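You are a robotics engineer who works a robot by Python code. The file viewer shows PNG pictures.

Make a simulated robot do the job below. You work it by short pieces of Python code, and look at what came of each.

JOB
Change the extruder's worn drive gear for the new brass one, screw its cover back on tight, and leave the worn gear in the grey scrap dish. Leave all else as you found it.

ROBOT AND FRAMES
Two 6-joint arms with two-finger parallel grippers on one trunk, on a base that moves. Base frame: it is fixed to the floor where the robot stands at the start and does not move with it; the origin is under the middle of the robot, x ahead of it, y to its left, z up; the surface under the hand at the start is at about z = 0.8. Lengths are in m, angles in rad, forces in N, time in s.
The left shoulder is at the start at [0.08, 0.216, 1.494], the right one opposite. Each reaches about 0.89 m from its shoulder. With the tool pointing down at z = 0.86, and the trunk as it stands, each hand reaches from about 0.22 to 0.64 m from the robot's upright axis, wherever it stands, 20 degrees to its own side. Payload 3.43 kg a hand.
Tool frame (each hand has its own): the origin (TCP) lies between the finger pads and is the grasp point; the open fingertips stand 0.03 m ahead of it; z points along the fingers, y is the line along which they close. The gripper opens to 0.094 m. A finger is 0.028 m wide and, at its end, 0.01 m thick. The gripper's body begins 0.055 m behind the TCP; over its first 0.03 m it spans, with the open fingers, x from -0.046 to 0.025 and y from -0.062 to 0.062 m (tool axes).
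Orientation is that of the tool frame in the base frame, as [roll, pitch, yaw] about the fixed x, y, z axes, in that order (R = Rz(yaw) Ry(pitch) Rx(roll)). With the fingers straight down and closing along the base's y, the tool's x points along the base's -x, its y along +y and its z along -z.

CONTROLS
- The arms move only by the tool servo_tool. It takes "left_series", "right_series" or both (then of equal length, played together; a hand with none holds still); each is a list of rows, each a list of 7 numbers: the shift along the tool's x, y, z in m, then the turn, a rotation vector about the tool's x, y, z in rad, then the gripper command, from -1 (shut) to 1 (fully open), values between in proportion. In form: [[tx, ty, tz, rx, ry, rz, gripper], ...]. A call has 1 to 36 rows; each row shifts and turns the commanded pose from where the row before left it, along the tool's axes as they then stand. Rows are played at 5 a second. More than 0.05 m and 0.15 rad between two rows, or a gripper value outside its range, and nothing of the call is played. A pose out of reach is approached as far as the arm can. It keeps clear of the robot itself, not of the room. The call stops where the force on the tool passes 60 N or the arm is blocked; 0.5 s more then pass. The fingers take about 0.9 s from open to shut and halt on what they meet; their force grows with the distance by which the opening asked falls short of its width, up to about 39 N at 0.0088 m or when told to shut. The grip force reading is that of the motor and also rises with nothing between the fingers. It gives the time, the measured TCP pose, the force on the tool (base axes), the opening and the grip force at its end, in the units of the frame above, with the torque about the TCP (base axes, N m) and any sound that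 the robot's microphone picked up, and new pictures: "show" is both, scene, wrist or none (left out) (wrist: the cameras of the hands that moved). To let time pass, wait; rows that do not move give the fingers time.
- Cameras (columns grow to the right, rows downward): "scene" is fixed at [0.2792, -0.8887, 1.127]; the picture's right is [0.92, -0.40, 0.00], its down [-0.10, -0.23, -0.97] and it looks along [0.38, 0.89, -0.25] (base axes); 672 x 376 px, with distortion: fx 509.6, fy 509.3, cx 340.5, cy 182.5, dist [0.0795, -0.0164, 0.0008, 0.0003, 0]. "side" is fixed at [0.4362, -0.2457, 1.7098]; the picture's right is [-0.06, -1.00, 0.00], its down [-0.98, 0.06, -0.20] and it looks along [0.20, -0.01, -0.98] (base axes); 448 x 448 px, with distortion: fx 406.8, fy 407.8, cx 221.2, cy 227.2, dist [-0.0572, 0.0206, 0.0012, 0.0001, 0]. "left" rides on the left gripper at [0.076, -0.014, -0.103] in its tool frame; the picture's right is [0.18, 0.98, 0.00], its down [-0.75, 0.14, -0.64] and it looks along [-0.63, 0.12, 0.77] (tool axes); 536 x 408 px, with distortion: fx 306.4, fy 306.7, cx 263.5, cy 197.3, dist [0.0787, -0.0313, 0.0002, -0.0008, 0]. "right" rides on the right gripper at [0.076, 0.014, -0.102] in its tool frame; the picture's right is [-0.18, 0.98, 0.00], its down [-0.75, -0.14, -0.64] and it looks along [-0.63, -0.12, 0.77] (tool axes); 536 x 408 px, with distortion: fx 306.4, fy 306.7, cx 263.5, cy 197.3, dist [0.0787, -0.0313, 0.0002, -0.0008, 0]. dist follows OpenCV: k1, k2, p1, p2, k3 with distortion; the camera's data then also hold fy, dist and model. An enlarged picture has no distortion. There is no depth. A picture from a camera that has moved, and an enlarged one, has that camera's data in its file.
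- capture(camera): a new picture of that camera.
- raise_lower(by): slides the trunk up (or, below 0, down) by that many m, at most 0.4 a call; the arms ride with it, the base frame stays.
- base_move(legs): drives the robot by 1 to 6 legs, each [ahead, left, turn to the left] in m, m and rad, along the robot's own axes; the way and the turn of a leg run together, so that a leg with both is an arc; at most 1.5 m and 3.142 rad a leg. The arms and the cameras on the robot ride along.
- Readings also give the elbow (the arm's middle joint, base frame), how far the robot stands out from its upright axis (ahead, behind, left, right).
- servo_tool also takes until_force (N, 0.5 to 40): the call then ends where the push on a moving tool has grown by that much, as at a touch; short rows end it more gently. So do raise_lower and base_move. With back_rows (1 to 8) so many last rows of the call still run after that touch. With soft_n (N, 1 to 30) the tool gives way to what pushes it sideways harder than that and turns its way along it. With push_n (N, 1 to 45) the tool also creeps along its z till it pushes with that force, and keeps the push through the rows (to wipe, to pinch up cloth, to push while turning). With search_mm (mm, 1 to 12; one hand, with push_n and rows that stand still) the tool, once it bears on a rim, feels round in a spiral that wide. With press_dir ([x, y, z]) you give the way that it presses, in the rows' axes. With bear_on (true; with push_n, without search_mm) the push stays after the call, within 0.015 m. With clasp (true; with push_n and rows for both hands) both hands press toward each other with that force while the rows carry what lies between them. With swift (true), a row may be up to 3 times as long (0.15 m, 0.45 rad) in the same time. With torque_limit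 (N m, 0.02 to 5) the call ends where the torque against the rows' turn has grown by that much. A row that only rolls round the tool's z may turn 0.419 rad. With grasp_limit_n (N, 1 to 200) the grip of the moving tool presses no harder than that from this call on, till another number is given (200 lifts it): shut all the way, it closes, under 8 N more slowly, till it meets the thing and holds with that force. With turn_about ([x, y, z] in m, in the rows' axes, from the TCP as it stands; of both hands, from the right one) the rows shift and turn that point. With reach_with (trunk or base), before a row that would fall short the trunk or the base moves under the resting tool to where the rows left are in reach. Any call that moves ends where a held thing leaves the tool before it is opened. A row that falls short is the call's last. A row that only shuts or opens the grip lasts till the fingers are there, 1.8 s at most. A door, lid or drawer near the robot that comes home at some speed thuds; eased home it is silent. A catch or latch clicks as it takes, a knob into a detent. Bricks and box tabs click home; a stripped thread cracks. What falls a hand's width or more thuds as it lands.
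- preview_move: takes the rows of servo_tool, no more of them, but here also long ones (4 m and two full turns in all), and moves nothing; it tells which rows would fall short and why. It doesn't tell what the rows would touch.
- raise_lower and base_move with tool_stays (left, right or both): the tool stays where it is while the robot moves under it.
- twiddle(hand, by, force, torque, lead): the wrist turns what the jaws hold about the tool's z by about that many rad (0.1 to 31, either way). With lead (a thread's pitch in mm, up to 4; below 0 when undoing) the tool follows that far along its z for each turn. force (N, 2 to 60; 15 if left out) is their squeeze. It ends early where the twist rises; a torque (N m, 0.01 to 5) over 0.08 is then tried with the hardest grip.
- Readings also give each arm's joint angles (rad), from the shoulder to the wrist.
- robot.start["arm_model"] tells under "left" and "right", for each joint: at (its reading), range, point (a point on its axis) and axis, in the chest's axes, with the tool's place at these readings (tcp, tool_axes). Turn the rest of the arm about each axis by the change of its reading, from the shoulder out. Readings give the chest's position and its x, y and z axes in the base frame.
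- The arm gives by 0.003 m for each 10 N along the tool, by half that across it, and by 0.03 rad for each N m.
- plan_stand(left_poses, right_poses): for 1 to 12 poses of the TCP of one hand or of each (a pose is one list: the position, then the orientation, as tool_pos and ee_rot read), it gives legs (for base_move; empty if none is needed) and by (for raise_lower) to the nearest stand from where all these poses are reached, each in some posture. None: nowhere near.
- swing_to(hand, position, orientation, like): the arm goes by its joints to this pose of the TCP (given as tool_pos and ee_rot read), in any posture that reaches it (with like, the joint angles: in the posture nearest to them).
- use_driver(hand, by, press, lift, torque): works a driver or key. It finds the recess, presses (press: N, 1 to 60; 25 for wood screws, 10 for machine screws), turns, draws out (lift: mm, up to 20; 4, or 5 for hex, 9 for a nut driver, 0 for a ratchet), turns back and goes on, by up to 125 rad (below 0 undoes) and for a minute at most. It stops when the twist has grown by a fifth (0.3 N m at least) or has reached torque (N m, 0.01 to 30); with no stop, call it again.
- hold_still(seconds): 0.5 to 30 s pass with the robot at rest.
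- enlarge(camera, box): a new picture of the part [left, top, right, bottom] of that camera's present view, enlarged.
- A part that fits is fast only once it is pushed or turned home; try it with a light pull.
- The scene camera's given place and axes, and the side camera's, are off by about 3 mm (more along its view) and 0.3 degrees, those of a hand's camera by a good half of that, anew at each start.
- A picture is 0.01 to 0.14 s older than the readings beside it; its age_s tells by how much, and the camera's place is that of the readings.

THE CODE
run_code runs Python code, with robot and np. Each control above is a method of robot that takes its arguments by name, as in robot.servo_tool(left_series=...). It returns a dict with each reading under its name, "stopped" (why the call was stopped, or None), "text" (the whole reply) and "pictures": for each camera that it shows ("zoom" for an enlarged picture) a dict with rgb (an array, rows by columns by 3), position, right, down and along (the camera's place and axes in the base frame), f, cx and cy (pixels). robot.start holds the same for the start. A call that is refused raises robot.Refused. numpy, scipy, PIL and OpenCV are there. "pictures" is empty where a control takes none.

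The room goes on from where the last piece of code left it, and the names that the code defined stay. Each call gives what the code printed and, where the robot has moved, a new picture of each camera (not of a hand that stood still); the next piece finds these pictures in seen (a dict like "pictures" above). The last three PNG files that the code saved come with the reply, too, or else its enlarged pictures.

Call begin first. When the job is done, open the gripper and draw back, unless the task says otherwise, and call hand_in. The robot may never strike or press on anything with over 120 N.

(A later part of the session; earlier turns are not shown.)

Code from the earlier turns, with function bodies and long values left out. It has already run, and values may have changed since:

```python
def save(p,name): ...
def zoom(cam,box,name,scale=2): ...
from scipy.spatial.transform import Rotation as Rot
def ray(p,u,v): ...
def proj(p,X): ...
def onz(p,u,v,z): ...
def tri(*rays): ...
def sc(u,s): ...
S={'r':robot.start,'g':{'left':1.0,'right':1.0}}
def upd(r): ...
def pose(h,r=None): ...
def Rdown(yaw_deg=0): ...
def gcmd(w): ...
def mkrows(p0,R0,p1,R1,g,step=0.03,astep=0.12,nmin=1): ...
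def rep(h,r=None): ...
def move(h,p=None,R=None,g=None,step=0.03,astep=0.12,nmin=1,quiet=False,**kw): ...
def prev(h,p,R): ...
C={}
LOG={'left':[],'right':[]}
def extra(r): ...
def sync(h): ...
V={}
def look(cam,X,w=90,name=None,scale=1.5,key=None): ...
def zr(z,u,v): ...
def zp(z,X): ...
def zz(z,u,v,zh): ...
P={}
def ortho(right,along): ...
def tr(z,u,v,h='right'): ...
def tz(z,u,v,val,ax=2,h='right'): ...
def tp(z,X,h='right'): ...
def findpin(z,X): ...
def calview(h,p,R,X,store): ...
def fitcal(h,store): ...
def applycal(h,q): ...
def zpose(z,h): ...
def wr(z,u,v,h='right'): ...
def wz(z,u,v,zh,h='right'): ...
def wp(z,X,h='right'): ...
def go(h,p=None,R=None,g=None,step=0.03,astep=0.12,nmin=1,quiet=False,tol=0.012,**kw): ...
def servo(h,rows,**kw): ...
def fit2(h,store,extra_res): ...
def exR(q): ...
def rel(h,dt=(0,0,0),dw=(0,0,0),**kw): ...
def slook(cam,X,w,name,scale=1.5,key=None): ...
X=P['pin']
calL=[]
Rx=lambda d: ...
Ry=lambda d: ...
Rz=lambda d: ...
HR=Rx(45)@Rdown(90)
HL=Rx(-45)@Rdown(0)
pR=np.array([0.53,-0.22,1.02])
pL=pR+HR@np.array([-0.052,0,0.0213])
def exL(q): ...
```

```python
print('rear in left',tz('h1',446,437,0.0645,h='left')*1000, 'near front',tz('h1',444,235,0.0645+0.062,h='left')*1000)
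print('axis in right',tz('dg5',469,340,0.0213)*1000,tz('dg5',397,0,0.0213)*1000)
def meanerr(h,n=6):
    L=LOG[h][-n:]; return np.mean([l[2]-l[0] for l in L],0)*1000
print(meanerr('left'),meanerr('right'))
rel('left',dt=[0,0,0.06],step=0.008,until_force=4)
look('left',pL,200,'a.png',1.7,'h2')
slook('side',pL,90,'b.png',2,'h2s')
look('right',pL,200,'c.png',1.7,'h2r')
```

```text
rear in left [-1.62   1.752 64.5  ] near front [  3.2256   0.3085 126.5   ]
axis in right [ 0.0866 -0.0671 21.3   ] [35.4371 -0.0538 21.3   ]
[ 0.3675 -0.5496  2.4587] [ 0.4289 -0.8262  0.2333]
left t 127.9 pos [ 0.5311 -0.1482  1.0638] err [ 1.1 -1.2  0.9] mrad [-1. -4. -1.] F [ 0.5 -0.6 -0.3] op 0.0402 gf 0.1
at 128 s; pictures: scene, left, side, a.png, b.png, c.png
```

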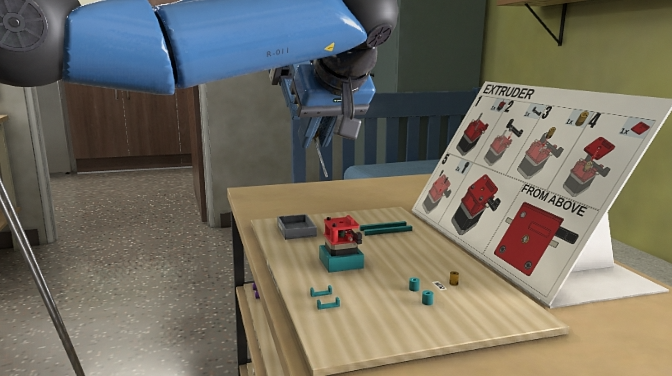

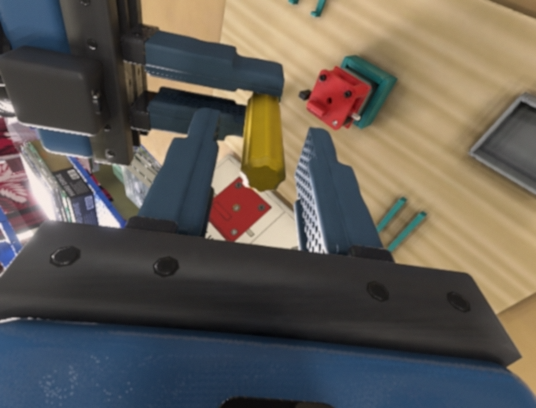

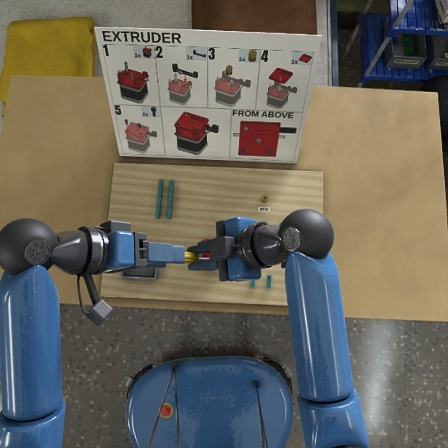

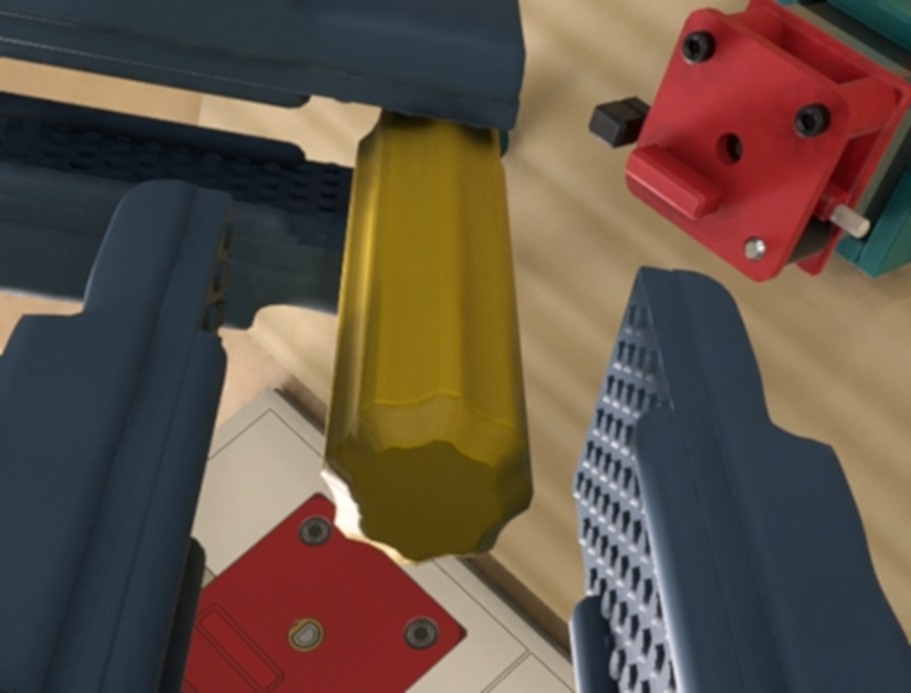

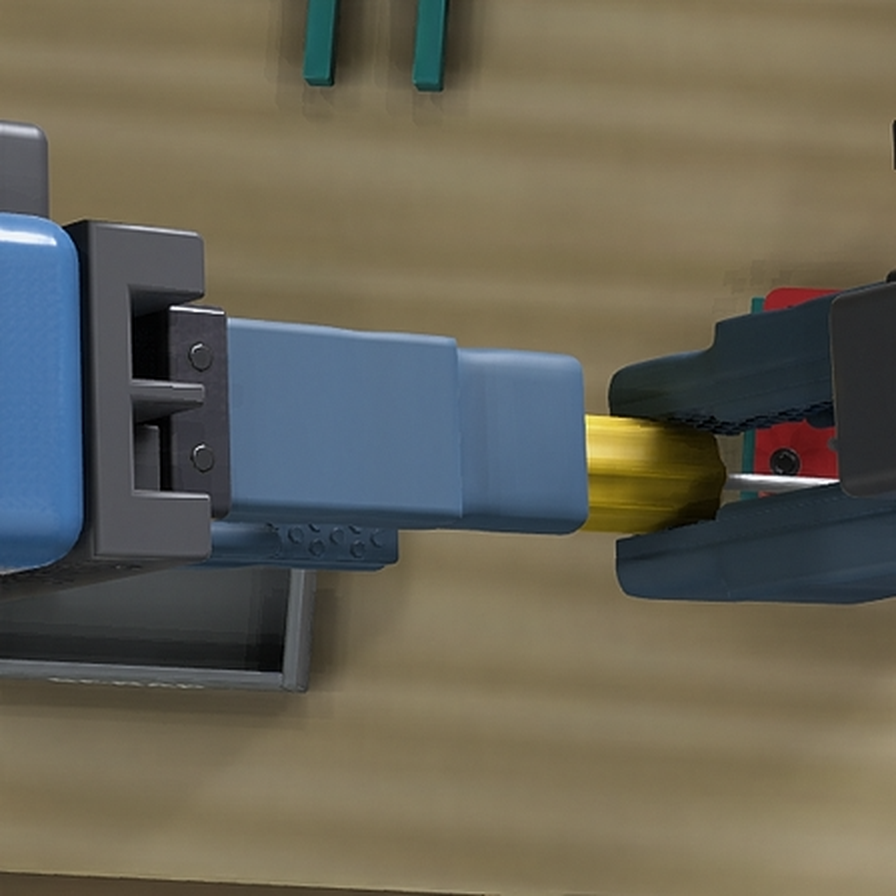

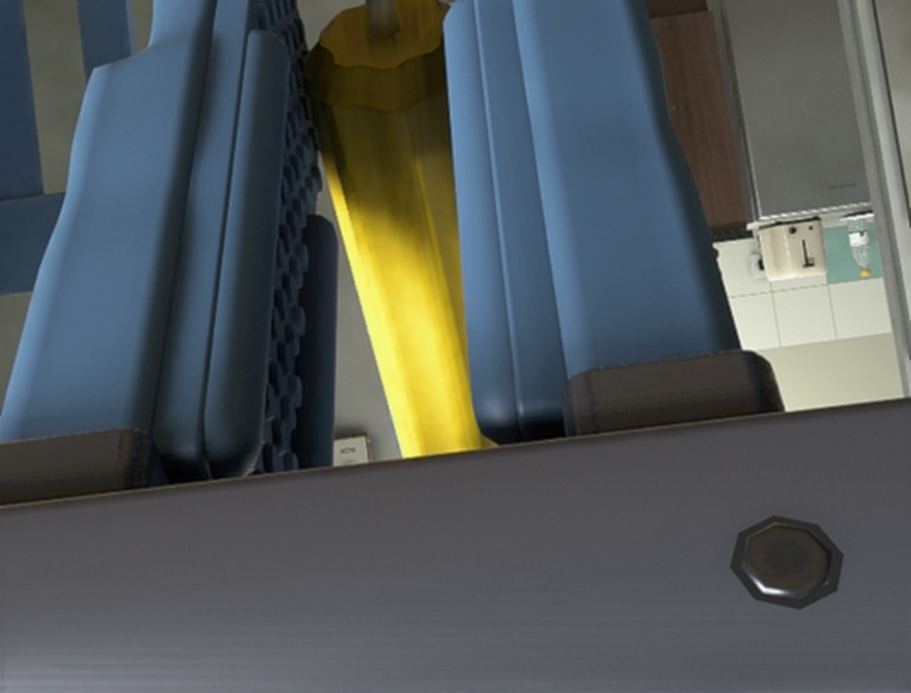

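```python
print('rear in left',tz('h2',428,502,0.0035,h='left')*1000, tz('h2',428,502,0.0,ax=0,h='left')*1000,'front',tz('h2',431,170,0.0,ax=0,h='left')*1000)
rel('left',dt=[0,0,0.031],step=0.005,until_force=4)
def relpose():
    pl,Rl=pose('left');pr,Rr=pose('right')
    f=Rl.T@(pr+Rr@np.array([0,0,0.0213])-pl); d=Rl.T@Rr[:,0]
    return np.r_[(f-d*f[2]/d[2])[:2]*1000,f[2]*1000,d[:2]*1000]
print(relpose())
for w in [0.034,0.030,0.026]:
    go('left',g=gcmd(w),nmin=3,quiet=True);print(relpose())
look('left',pL,200,'a.png',1.7,'h3')
slook('side',pL,75,'b.png',2,'h3s')
```

```text
rear in left [-0.8081  1.4039  3.5   ] [0.     1.2622 2.3805] front [ 0.      1.2195 76.5512]
left t 129.7 pos [ 0.5301 -0.1696  1.0429] err [ 0.1 -0.7  1.9] mrad [-1. -4. -1.] F [-0.5 -0.3  0.3] op 0.0402 gf 0.0 
[-1.1423  0.6575 51.5797  2.549  -0.2069]
[-1.5428  0.5182 52.1465  2.549  -0.2069]
[-0.7433  0.6558 52.0021  1.1368 -0.2042]
[-1.0438  0.3739 52.2856  1.1368 -0.2042]
at 133 s; pictures: scene, left, side, a.png, b.png
```

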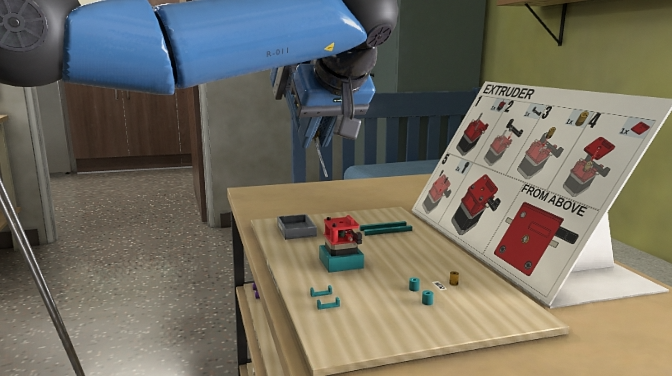

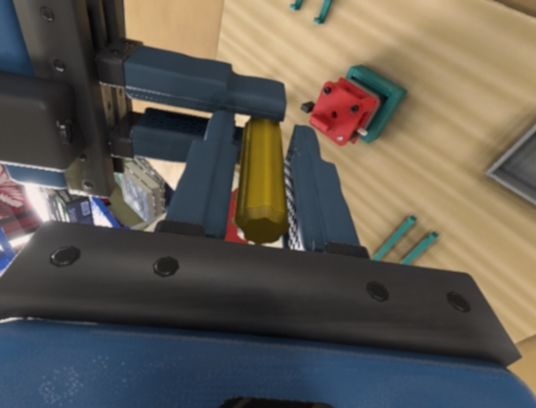

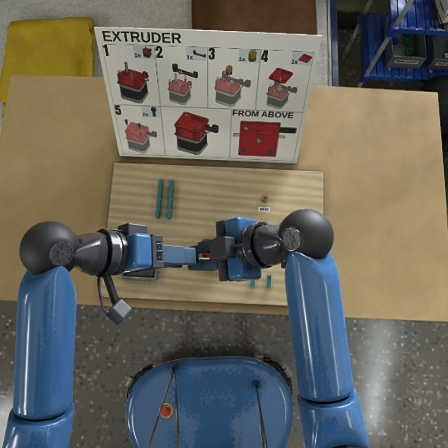

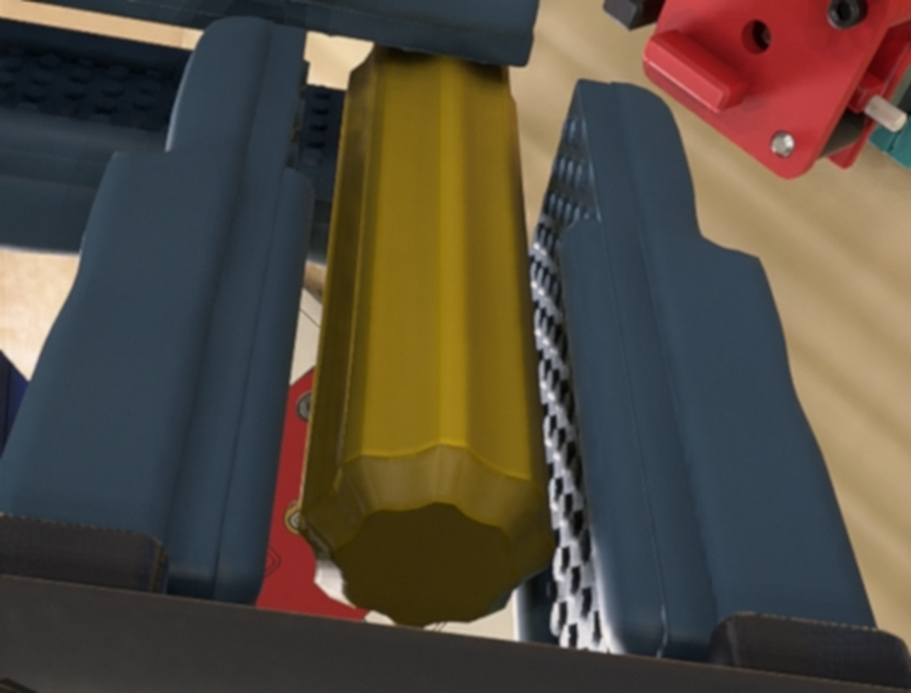

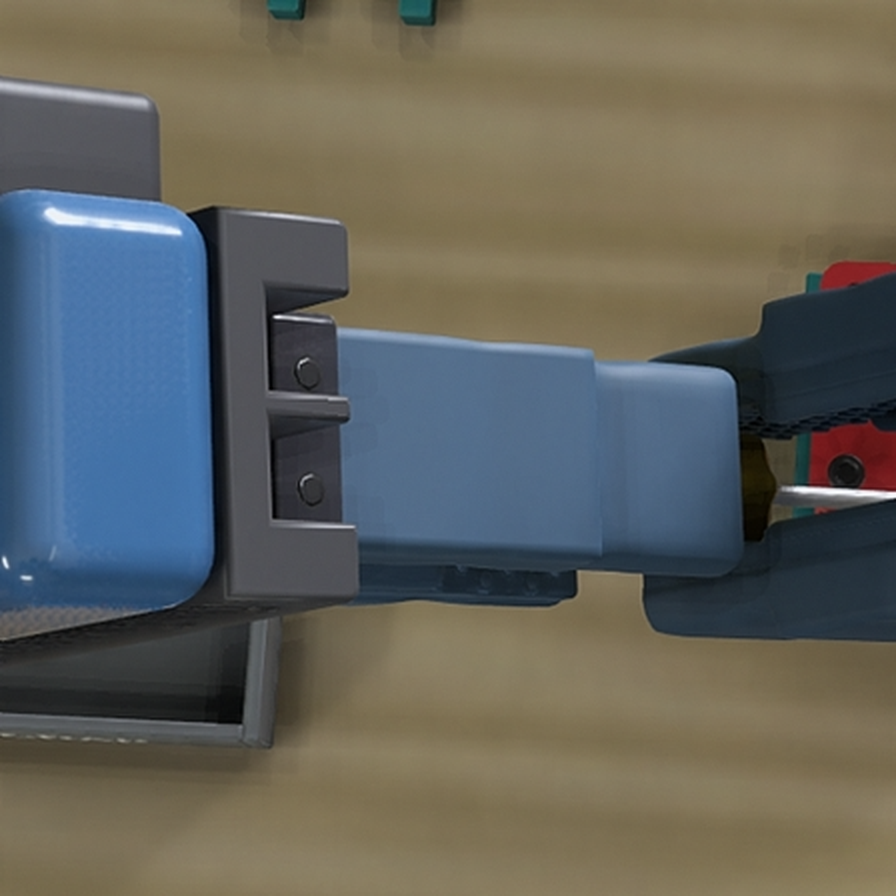

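```python
print(tz('h3',424,565,-0.0283,h='left')*1000)
rel('left',dt=[-0.0009,0.0011,0],nmin=2);print(relpose())
go('left',g=-1,nmin=8,grasp_limit_n=10);print(relpose());rep('right')
go('left',g=-1,nmin=4,grasp_limit_n=200);print(relpose());rep('right')
look('left',pL,200,'a.png',1.7,'h4')
HAND={'left':[C['left'][0].copy(),C['left'][1].copy()],'right':[C['right'][0].copy(),C['right'][1].copy()]}
```

```text
[  0.2232   0.7513 -28.3   ]
left t 134.2 pos [ 0.5303 -0.1686  1.0441] err [-0.6 -0.5  3.9] mrad [-1. -2. -1.] F [ 0.5 -0.3  0.2] op 0.0259 gf 0.1 
[-0.9432  0.7992 53.1335  1.1368 -0.2042]
left t 136.5 pos [ 0.5302 -0.1689  1.0436] err [-0.7 -0.8  3.4] mrad [-1. -2.  2.] F [ 2.2 -0.3 -0.6] op 0.0196 gf 9.1 
[-0.6398  0.9382 52.5683  1.268  -0.2045]
right t 136.5 pos [ 0.5309 -0.2205  1.0209] rot [-3.14   0.784 -1.569] F [-1.8  0.5 -0.2] T [-0.04  0.    0.09] open 0.0185 gf 39.0 stop None
left t 137.4 pos [ 0.5326 -0.1692  1.0412] err [ 1.7 -1.1  1. ] mrad [-5. -1. -2.] F [ 0.7 -0.4  1.1] op 0.019 gf 39.5 
[ 1.3503 -0.4703 50.7967  0.4277  0.7963]
right t 137.4 pos [ 0.5312 -0.2206  1.0209] rot [ 3.141  0.781 -1.572] F [-1.3 -0.5 -1.9] T [-0.03  0.02  0.07] open 0.0185 gf 38.9 stop None
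at 137 s; pictures: scene, left, side, a.png
```

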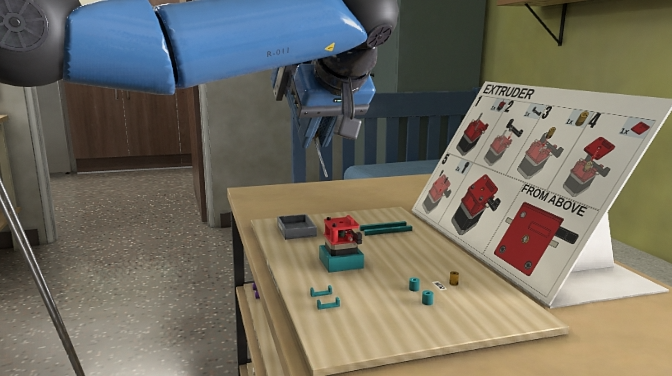

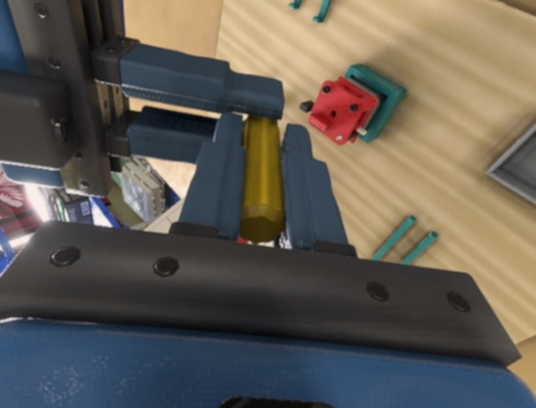

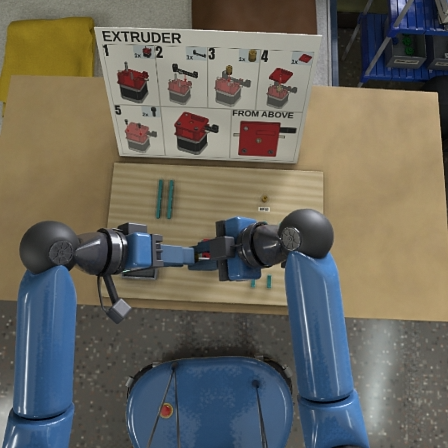

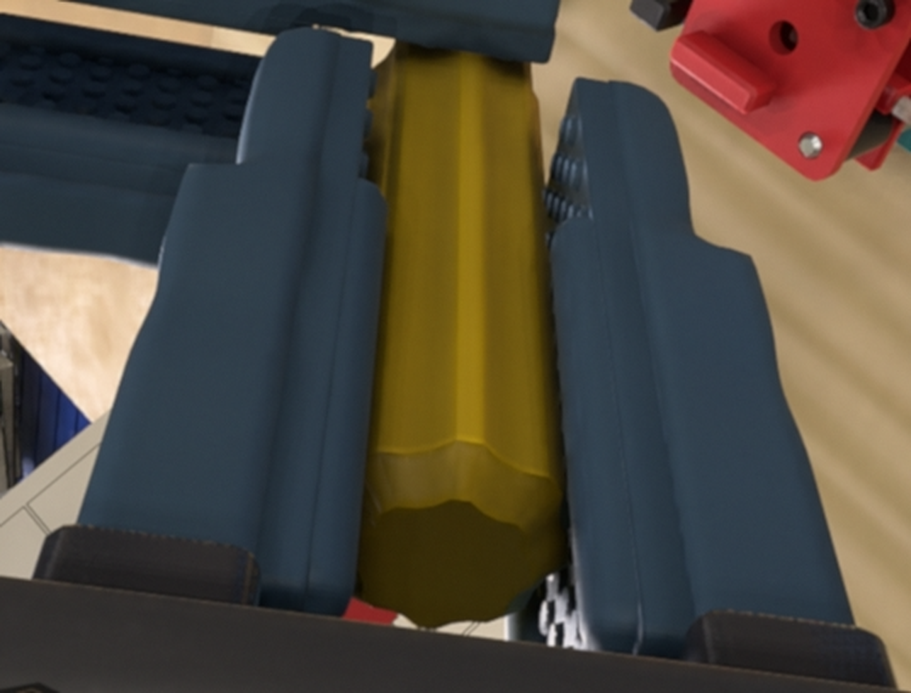

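```python
go('right',g=gcmd(0.045),nmin=6)
rel('right',dt=[0,0,-0.06],step=0.015)
go('right',[0.52,-0.48,1.02],Rdown(0))
go('left',[0.55,-0.15,1.04],Rdown(0))
TIP=np.array([0,0,0.120])
def tipw(): 
    p,R=pose('left'); return p+R@TIP
look('left',tipw()+[0,0,0.02],120,'a.png',1.7,'t1')
slook('scene',tipw()+[0,0,0.02],112,'b.png',1.5,'t1s')
```

```text
right t 139.2 pos [ 0.5313 -0.2206  1.0215] err [ 1.3 -0.6  1.5] mrad [-4. -0. -8.] F [-0.3 -0.1 -0.1] op 0.0452 gf 0.1 
right t 140.4 pos [ 0.5307 -0.2646  1.0629] err [ 0.7 -2.2  0.5] mrad [-4. -0. -8.] F [ 0.1 -0.5  0.2] op 0.0452 gf 0.0 
right t 143.7 pos [ 0.5223 -0.4802  1.0208] err [ 2.3 -0.2  0.8] mrad [-3.  4. -6.] F [-0.3 -0.2  0.3] op 0.0452 gf 0.0 
left t 145.7 pos [ 0.5492 -0.1519  1.0416] err [-0.8 -1.9  1.6] mrad [ 3. -2. -2.] F [-0.3 -0.7  0.2] op 0.019 gf 38.8
at 146 s; pictures: scene, right, left, side, a.png, b.png
```

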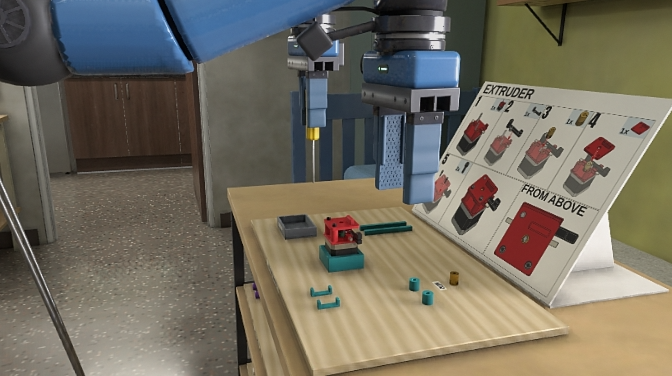

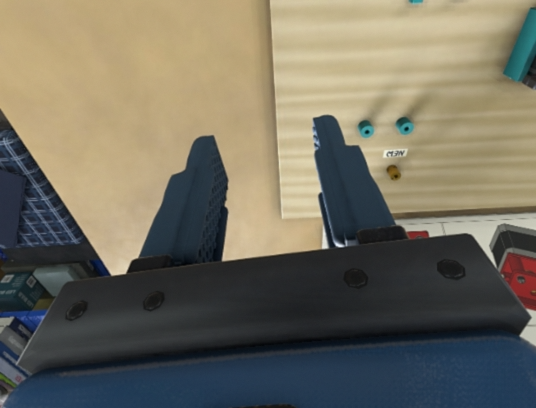

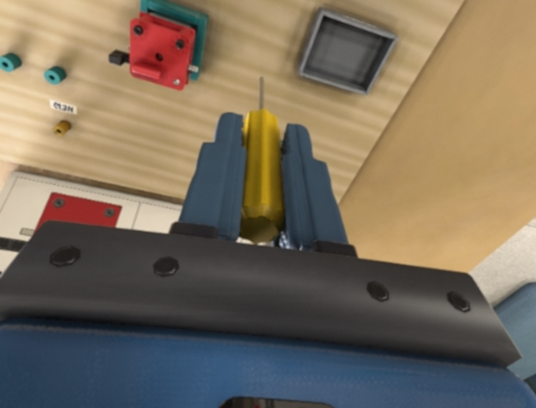

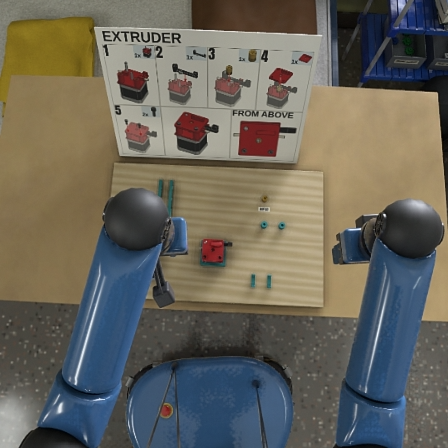

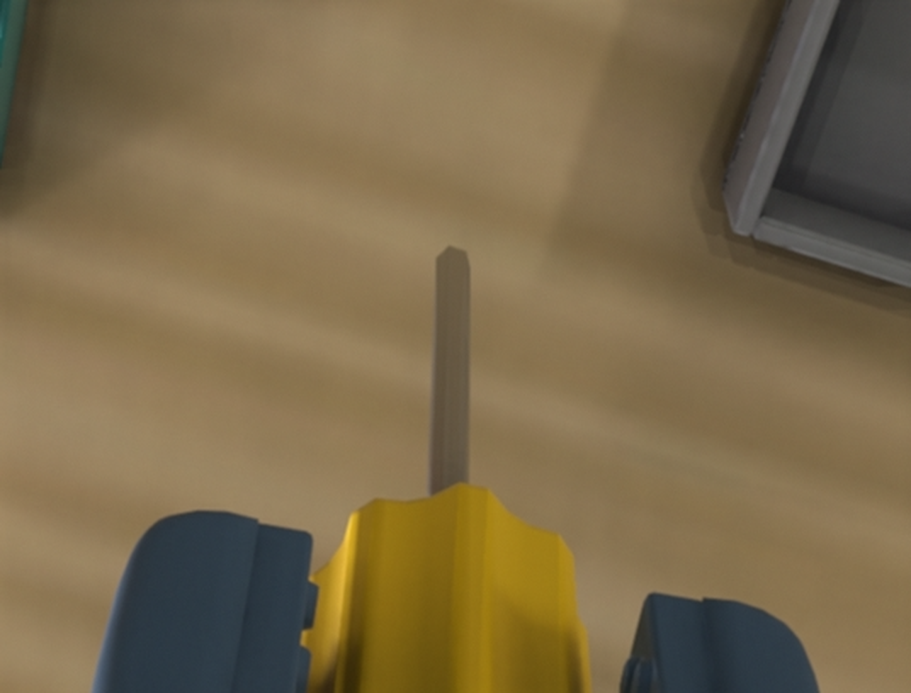

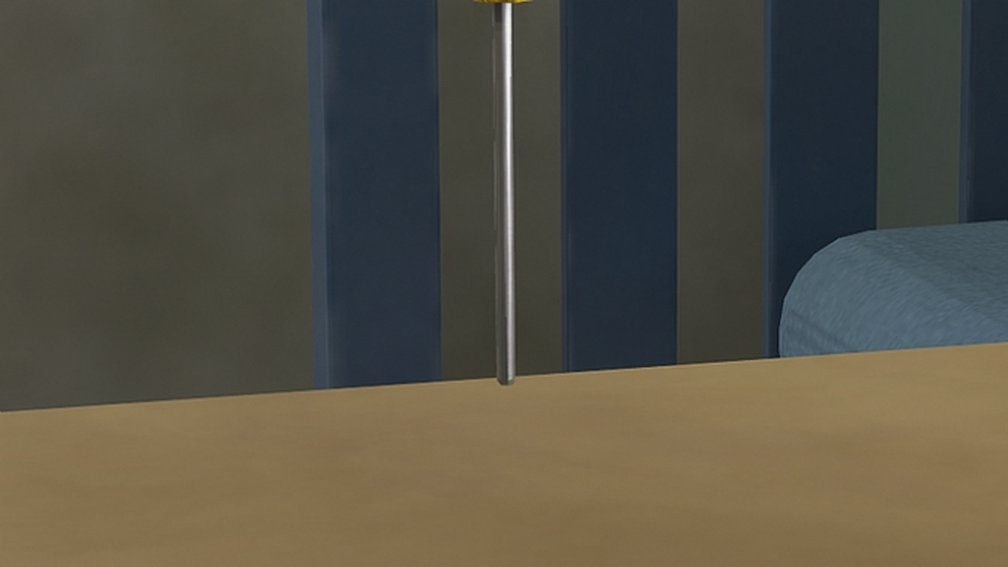

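```python
print(tz('t1',453,260,0.120,h='left')*1000, tz('t1',453,260,0.0,ax=0,h='left')*1000)
go('left',[P['sL'][0],P['sL'][1],1.03],Rdown(0))
go('left',[P['sL'][0],P['sL'][1],0.881+0.120+0.007],step=0.005,until_force=3)
look('left',P['sL'],90,'a.png',1.7,'t2')
slook('scene',P['sL']+[0,0,0.012],80,'b.png',1.5,'t2s')
print(wp('t2',P['sL'],'left'),wp('t2',P['sR'],'left'))
```

```text
[  0.8852  -0.5089 120.    ] [  0.      -0.3728 122.6385]
left t 147.1 pos [ 0.55   -0.2161  1.0307] err [0.1 0.2 0.7] mrad [ 2. -2. -2.] F [0.3 0.4 0.8] op 0.019 gf 38.4 
left t 148.6 pos [ 0.5499 -0.2179  1.0108] err [ 0.  -1.6  2.8] mrad [ 2. -2. -2.] F [-0.3 -0.6  0.1] op 0.019 gf 39.2 
[441.742  332.8014] [ 28.4285 207.4579]
at 149 s; pictures: scene, left, side, a.png, b.png
```

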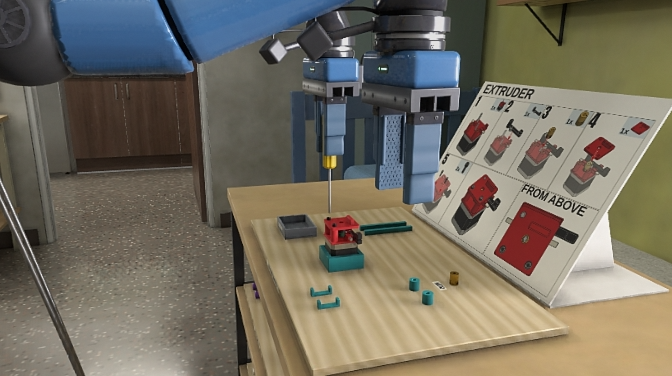

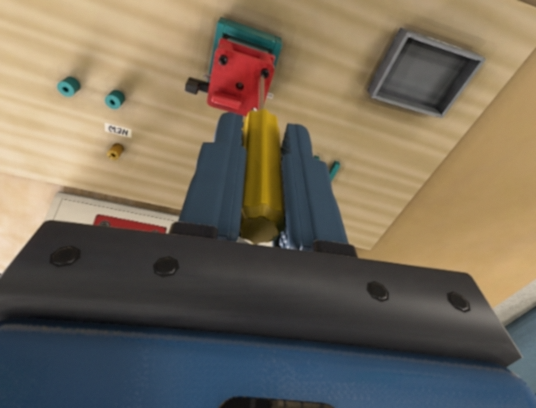

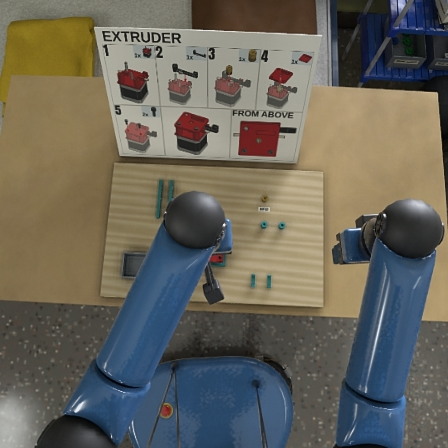

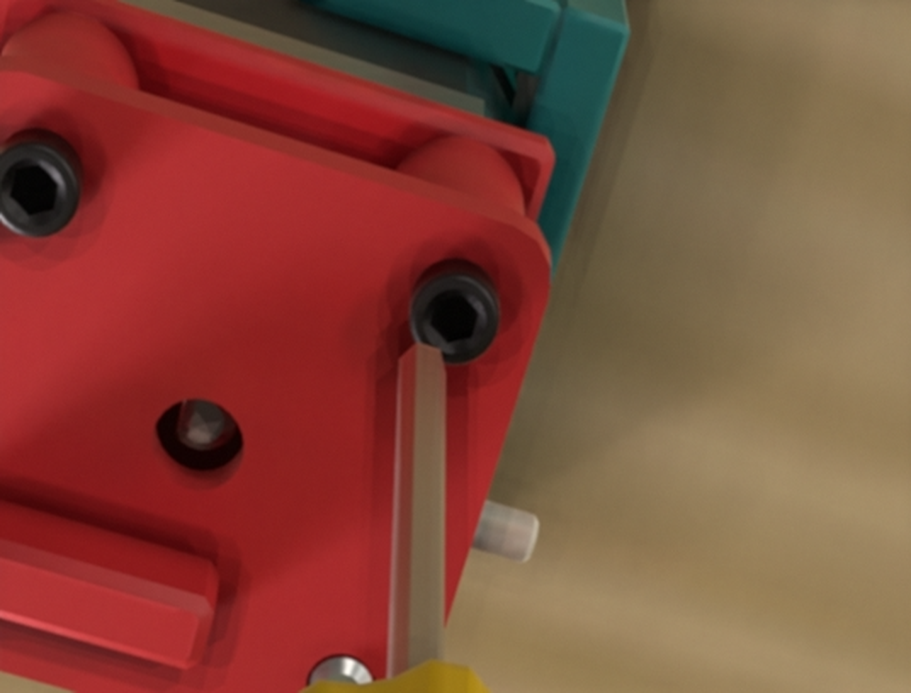

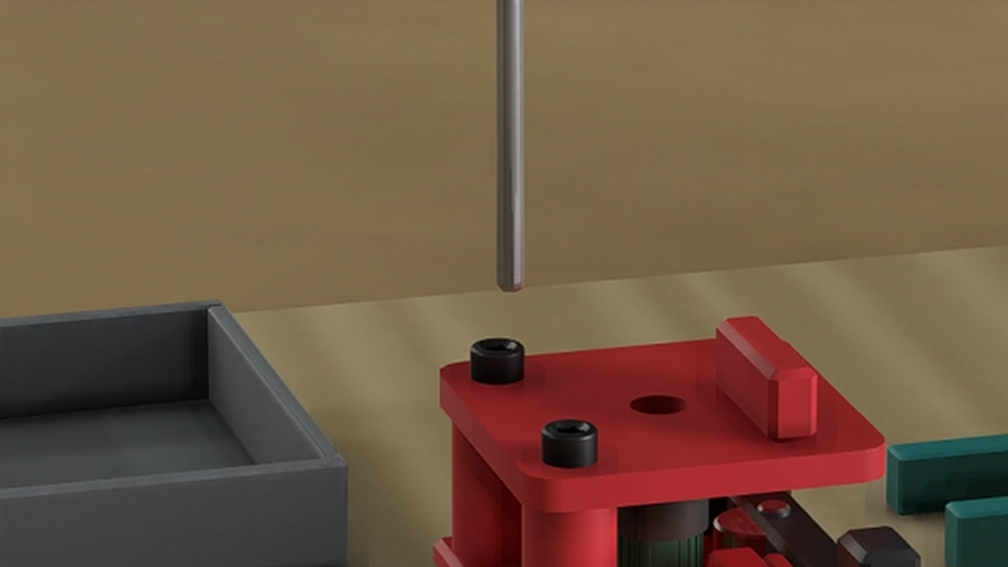

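```python
def reltri(X,pairs):
    # pairs: (ray to reference, ray to point); shift each camera so that the reference ray meets X
    rs=[]
    for (o,d),(o2,d2) in pairs:
        sh=(np.eye(3)-np.outer(d,d))@(X-o); rs.append((o2+sh,d2))
    Y,res=tri(*rs); return Y-X,np.array(res)
off,res=reltri(P['sL'],[(wr('t2',455,319,'left'),wr('t2',423,363,'left')),(zr('t2s',497,346),zr('t2s',511,288))])
print(off*1000,res*1000)
p,R=zpose(V['t2'],'left'); print('tip in tool',R.T@(P['sL']+off-p)*1000)
print('screw by left cam',wz('t2',455,319,0.8811,'left'),wz('t2',36,190,0.8811,'left'))
```

```text
[ 0.9364 -2.151   7.7454] [0.0313 0.0313]
tip in tool [ -0.8986  -1.1304 121.6608]
screw by left cam [ 0.5487 -0.2155  0.8811] [ 0.5453 -0.2463  0.8811]
at 149 s; pictures: none, as the robot has not moved
```

```python
rel('left',dw=[-0.0009,0.00215,-0.003],nmin=3)
look('left',P['sL'],90,'a.png',1.7,'t3')
slook('scene',P['sL']+[0,0,0.012],80,'b.png',1.5,'t3s')
```

```text
left t 149.5 pos [ 0.5503 -0.2152  1.007 ] err [ 1.3 -1.   2. ] mrad [ 2. -2. -2.] F [ 0.4 -0.7 -0.1] op 0.019 gf 38.9
at 150 s; pictures: scene, left, side, a.png, b.png
```

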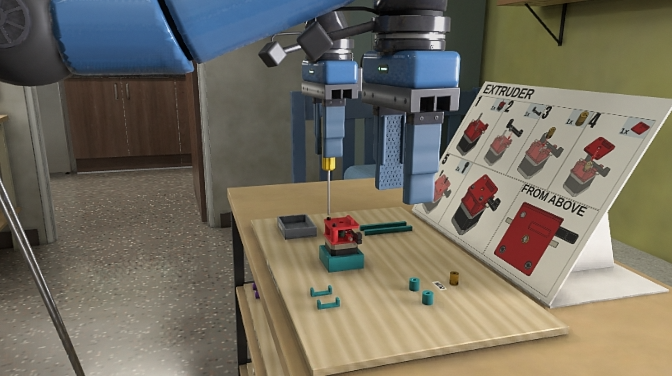

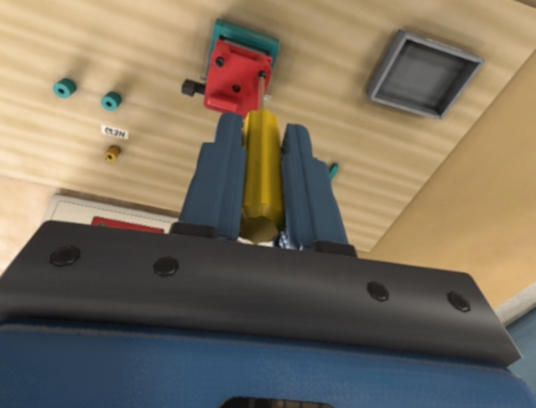

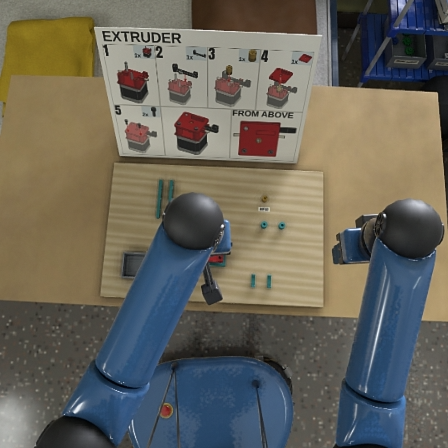

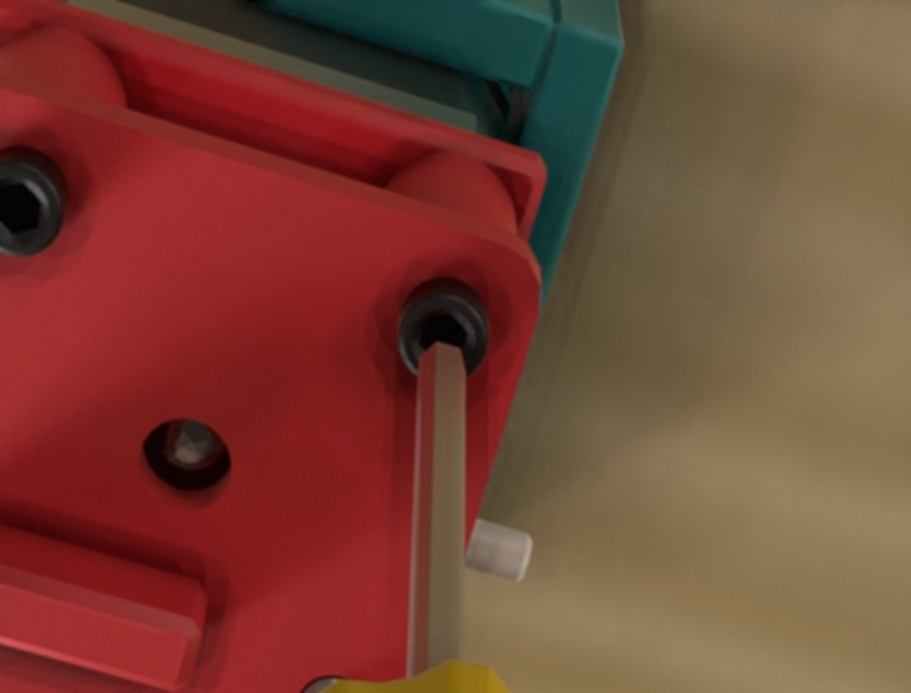

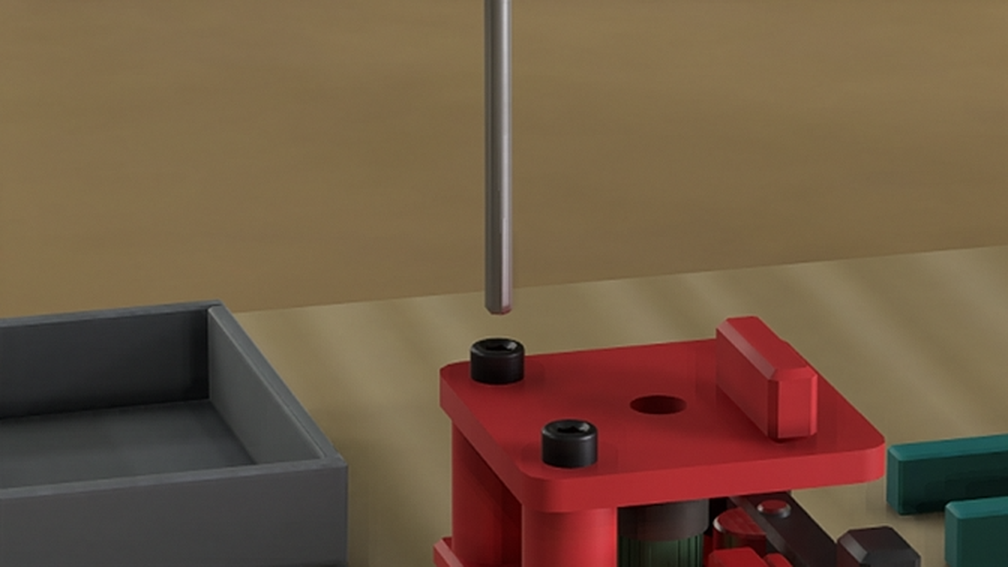

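```python
AIM={'sL':C['left'][0].copy()}
r=upd(robot.use_driver(hand='left',by=-12,press=10,lift=5)); print(r['text'])
slook('scene',P['sL']+[0,0,0.012],80,'b.png',1.5,'t4s')
look('left',P['sL'],90,'a.png',1.7,'t4')
```

```text
t: 212.2
left_tool_pos: [0.5489, -0.2142, 1.0015]
left_ee_rot: [3.139, 0.007, 2.057]
left_wrist_force: [0.3, -1.1, -1.5]
left_mean force: [0.26, 0.2, 3.38]
left_torque: [-0.05, -0.08, 0.02]
left_opening: 0.019
left_gripper_force: 38.9
left_joint angles: [-0.527, 0.403, 0.0, 1.382, 0.0, -1.778, -0.555]
left_elbow: [0.2727, -0.053, 1.1753]
right_tool_pos: [0.5222, -0.4803, 1.0205]
right_ee_rot: [-3.139, -0.002, 3.138]
right_wrist_force: [-0.2, -0.3, -0.3]
right_mean force: [-0.01, 0.0, -0.03]
right_torque: [0.03, -0.01, 0.0]
right_opening: 0.0452
right_gripper_force: 0.0
right_joint angles: [0.206, 0.183, 0.0, 1.761, -0.002, -1.948, -0.204]
right_elbow: [0.2218, -0.418, 1.1443]
trunk travel left (down, up): [-0.825, 0.015]
robot x, y, heading: [0.039, -0.1826, -0.002]
stands out: [0.563, 0.375, 0.329, 0.348]
chest position: [0.0409, -0.1807, 1.4934]
chest axes: [[1.0, -0.0018, -0.0005], [0.0018, 1.0, 0.0001], [0.0005, -0.0001, 1.0]]
turned: 0.0
stopped: the bit has found no recess
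at 212 s; pictures: scene, left, side, b.png, a.png
```

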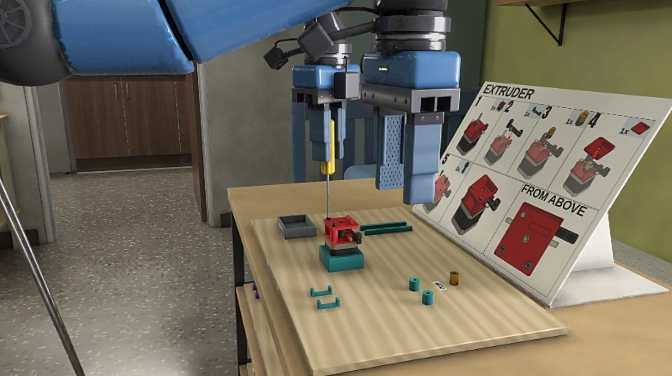

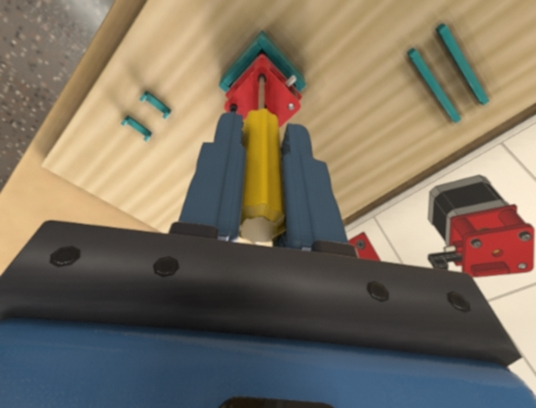

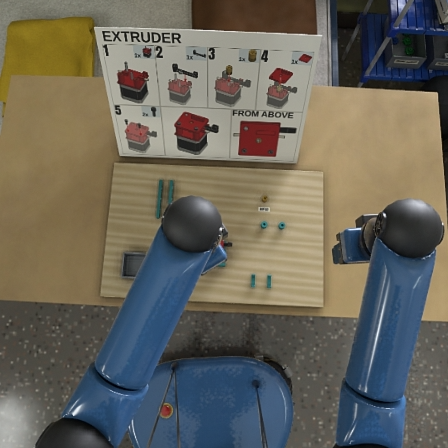

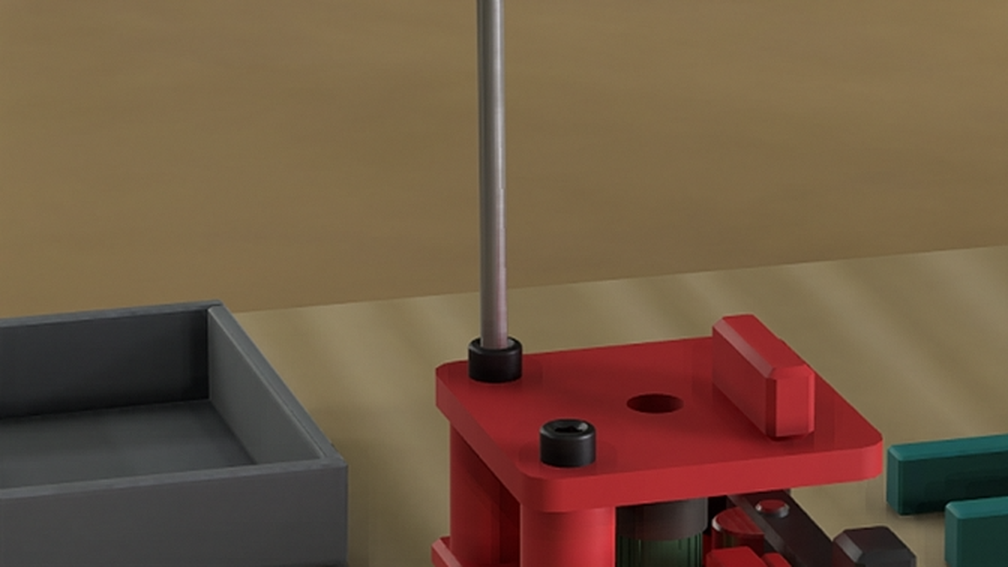

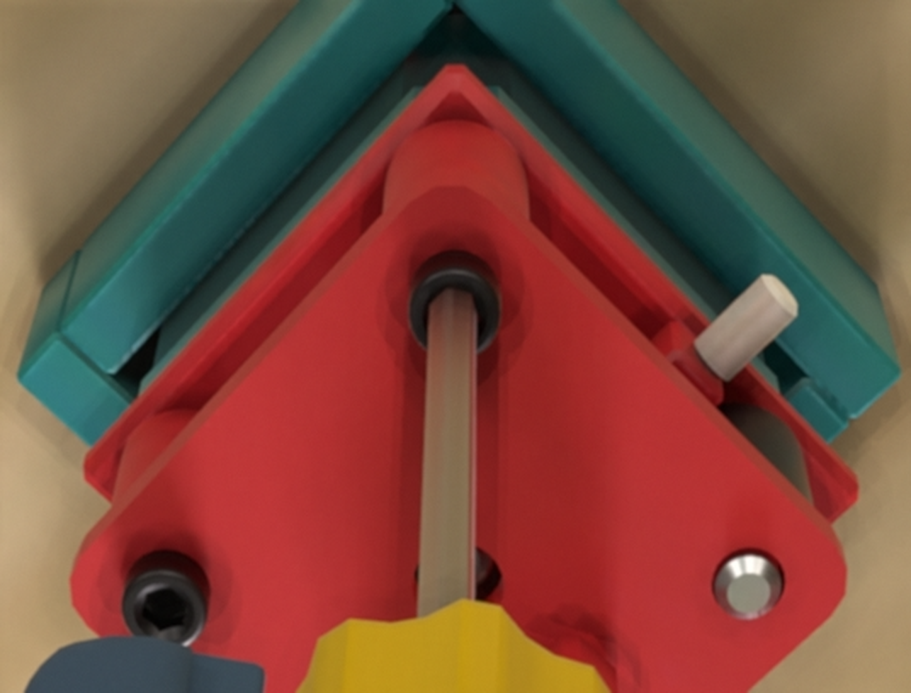

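```python
def st(h,tag=''):
    r=S['r'];p,R=pose(h)
    yaw=np.degrees(np.arctan2(-R[1,0],-R[0,0]))
    print(tag,'t',r['t'],'p',p,'yaw %.1f'%yaw,'lean',(R[:2,2]*1000).round(0),'F',np.array(r.get(h+'_mean force',r[h+'_wrist_force'])),'T',np.array(r[h+'_torque']),'j7',r[h+'_joint angles'][6],'op',r[h+'_opening'],'gf',r[h+'_gripper_force'],'|',' | '.join(l for l in extra(r).split(' | ') if 'mean force' not in l))
servo('left',[[0,0,0,0,0,0,-1]]*8,push_n=8);st('left','push')
for i in range(4):
    servo('left',[[0,0,0,0,0,-0.05,-1]]*3+[[0,0,0,0,0,0,-1]]*2,push_n=8,torque_limit=0.8);st('left',i)
slook('scene',P['sL']+[0,0,0.012],80,'b.png',1.5,'t4s')
look('left',P['sL'],90,'a.png',1.7,'t4')
```

```text
push t 214.1 p [ 0.5489 -0.2146  1.0012] yaw -62.1 lean [ 6. -0.] F [-0.22  0.48  6.83] T [0.1  0.12 0.01] j7 -0.555 op 0.019 gf 38.4 | 
0 t 215.5 p [ 0.5493 -0.2146  1.0012] yaw -53.6 lean [ 4. -2.] F [-0.59  0.61  7.57] T [0.14 0.03 0.01] j7 -0.407 op 0.019 gf 39.3 | 
1 t 216.6 p [ 0.5488 -0.2153  1.0008] yaw -45.1 lean [8. 3.] F [-0.29  0.48  7.86] T [ 0.08  0.01 -0.02] j7 -0.257 op 0.019 gf 39.3 | 
2 t 217.8 p [ 0.5488 -0.2148  1.0008] yaw -36.4 lean [11. -2.] F [0.08 0.21 7.23] T [ 0.04 -0.02  0.  ] j7 -0.106 op 0.019 gf 38.9 | 
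3 t 219.0 p [ 0.5496 -0.2145  1.0009] yaw -27.8 lean [ 1. -1.] F [0.09 0.43 7.38] T [0.09 0.06 0.03] j7 0.042 op 0.019 gf 38.8 |
at 219 s; pictures: scene, left, side, b.png, a.png
```

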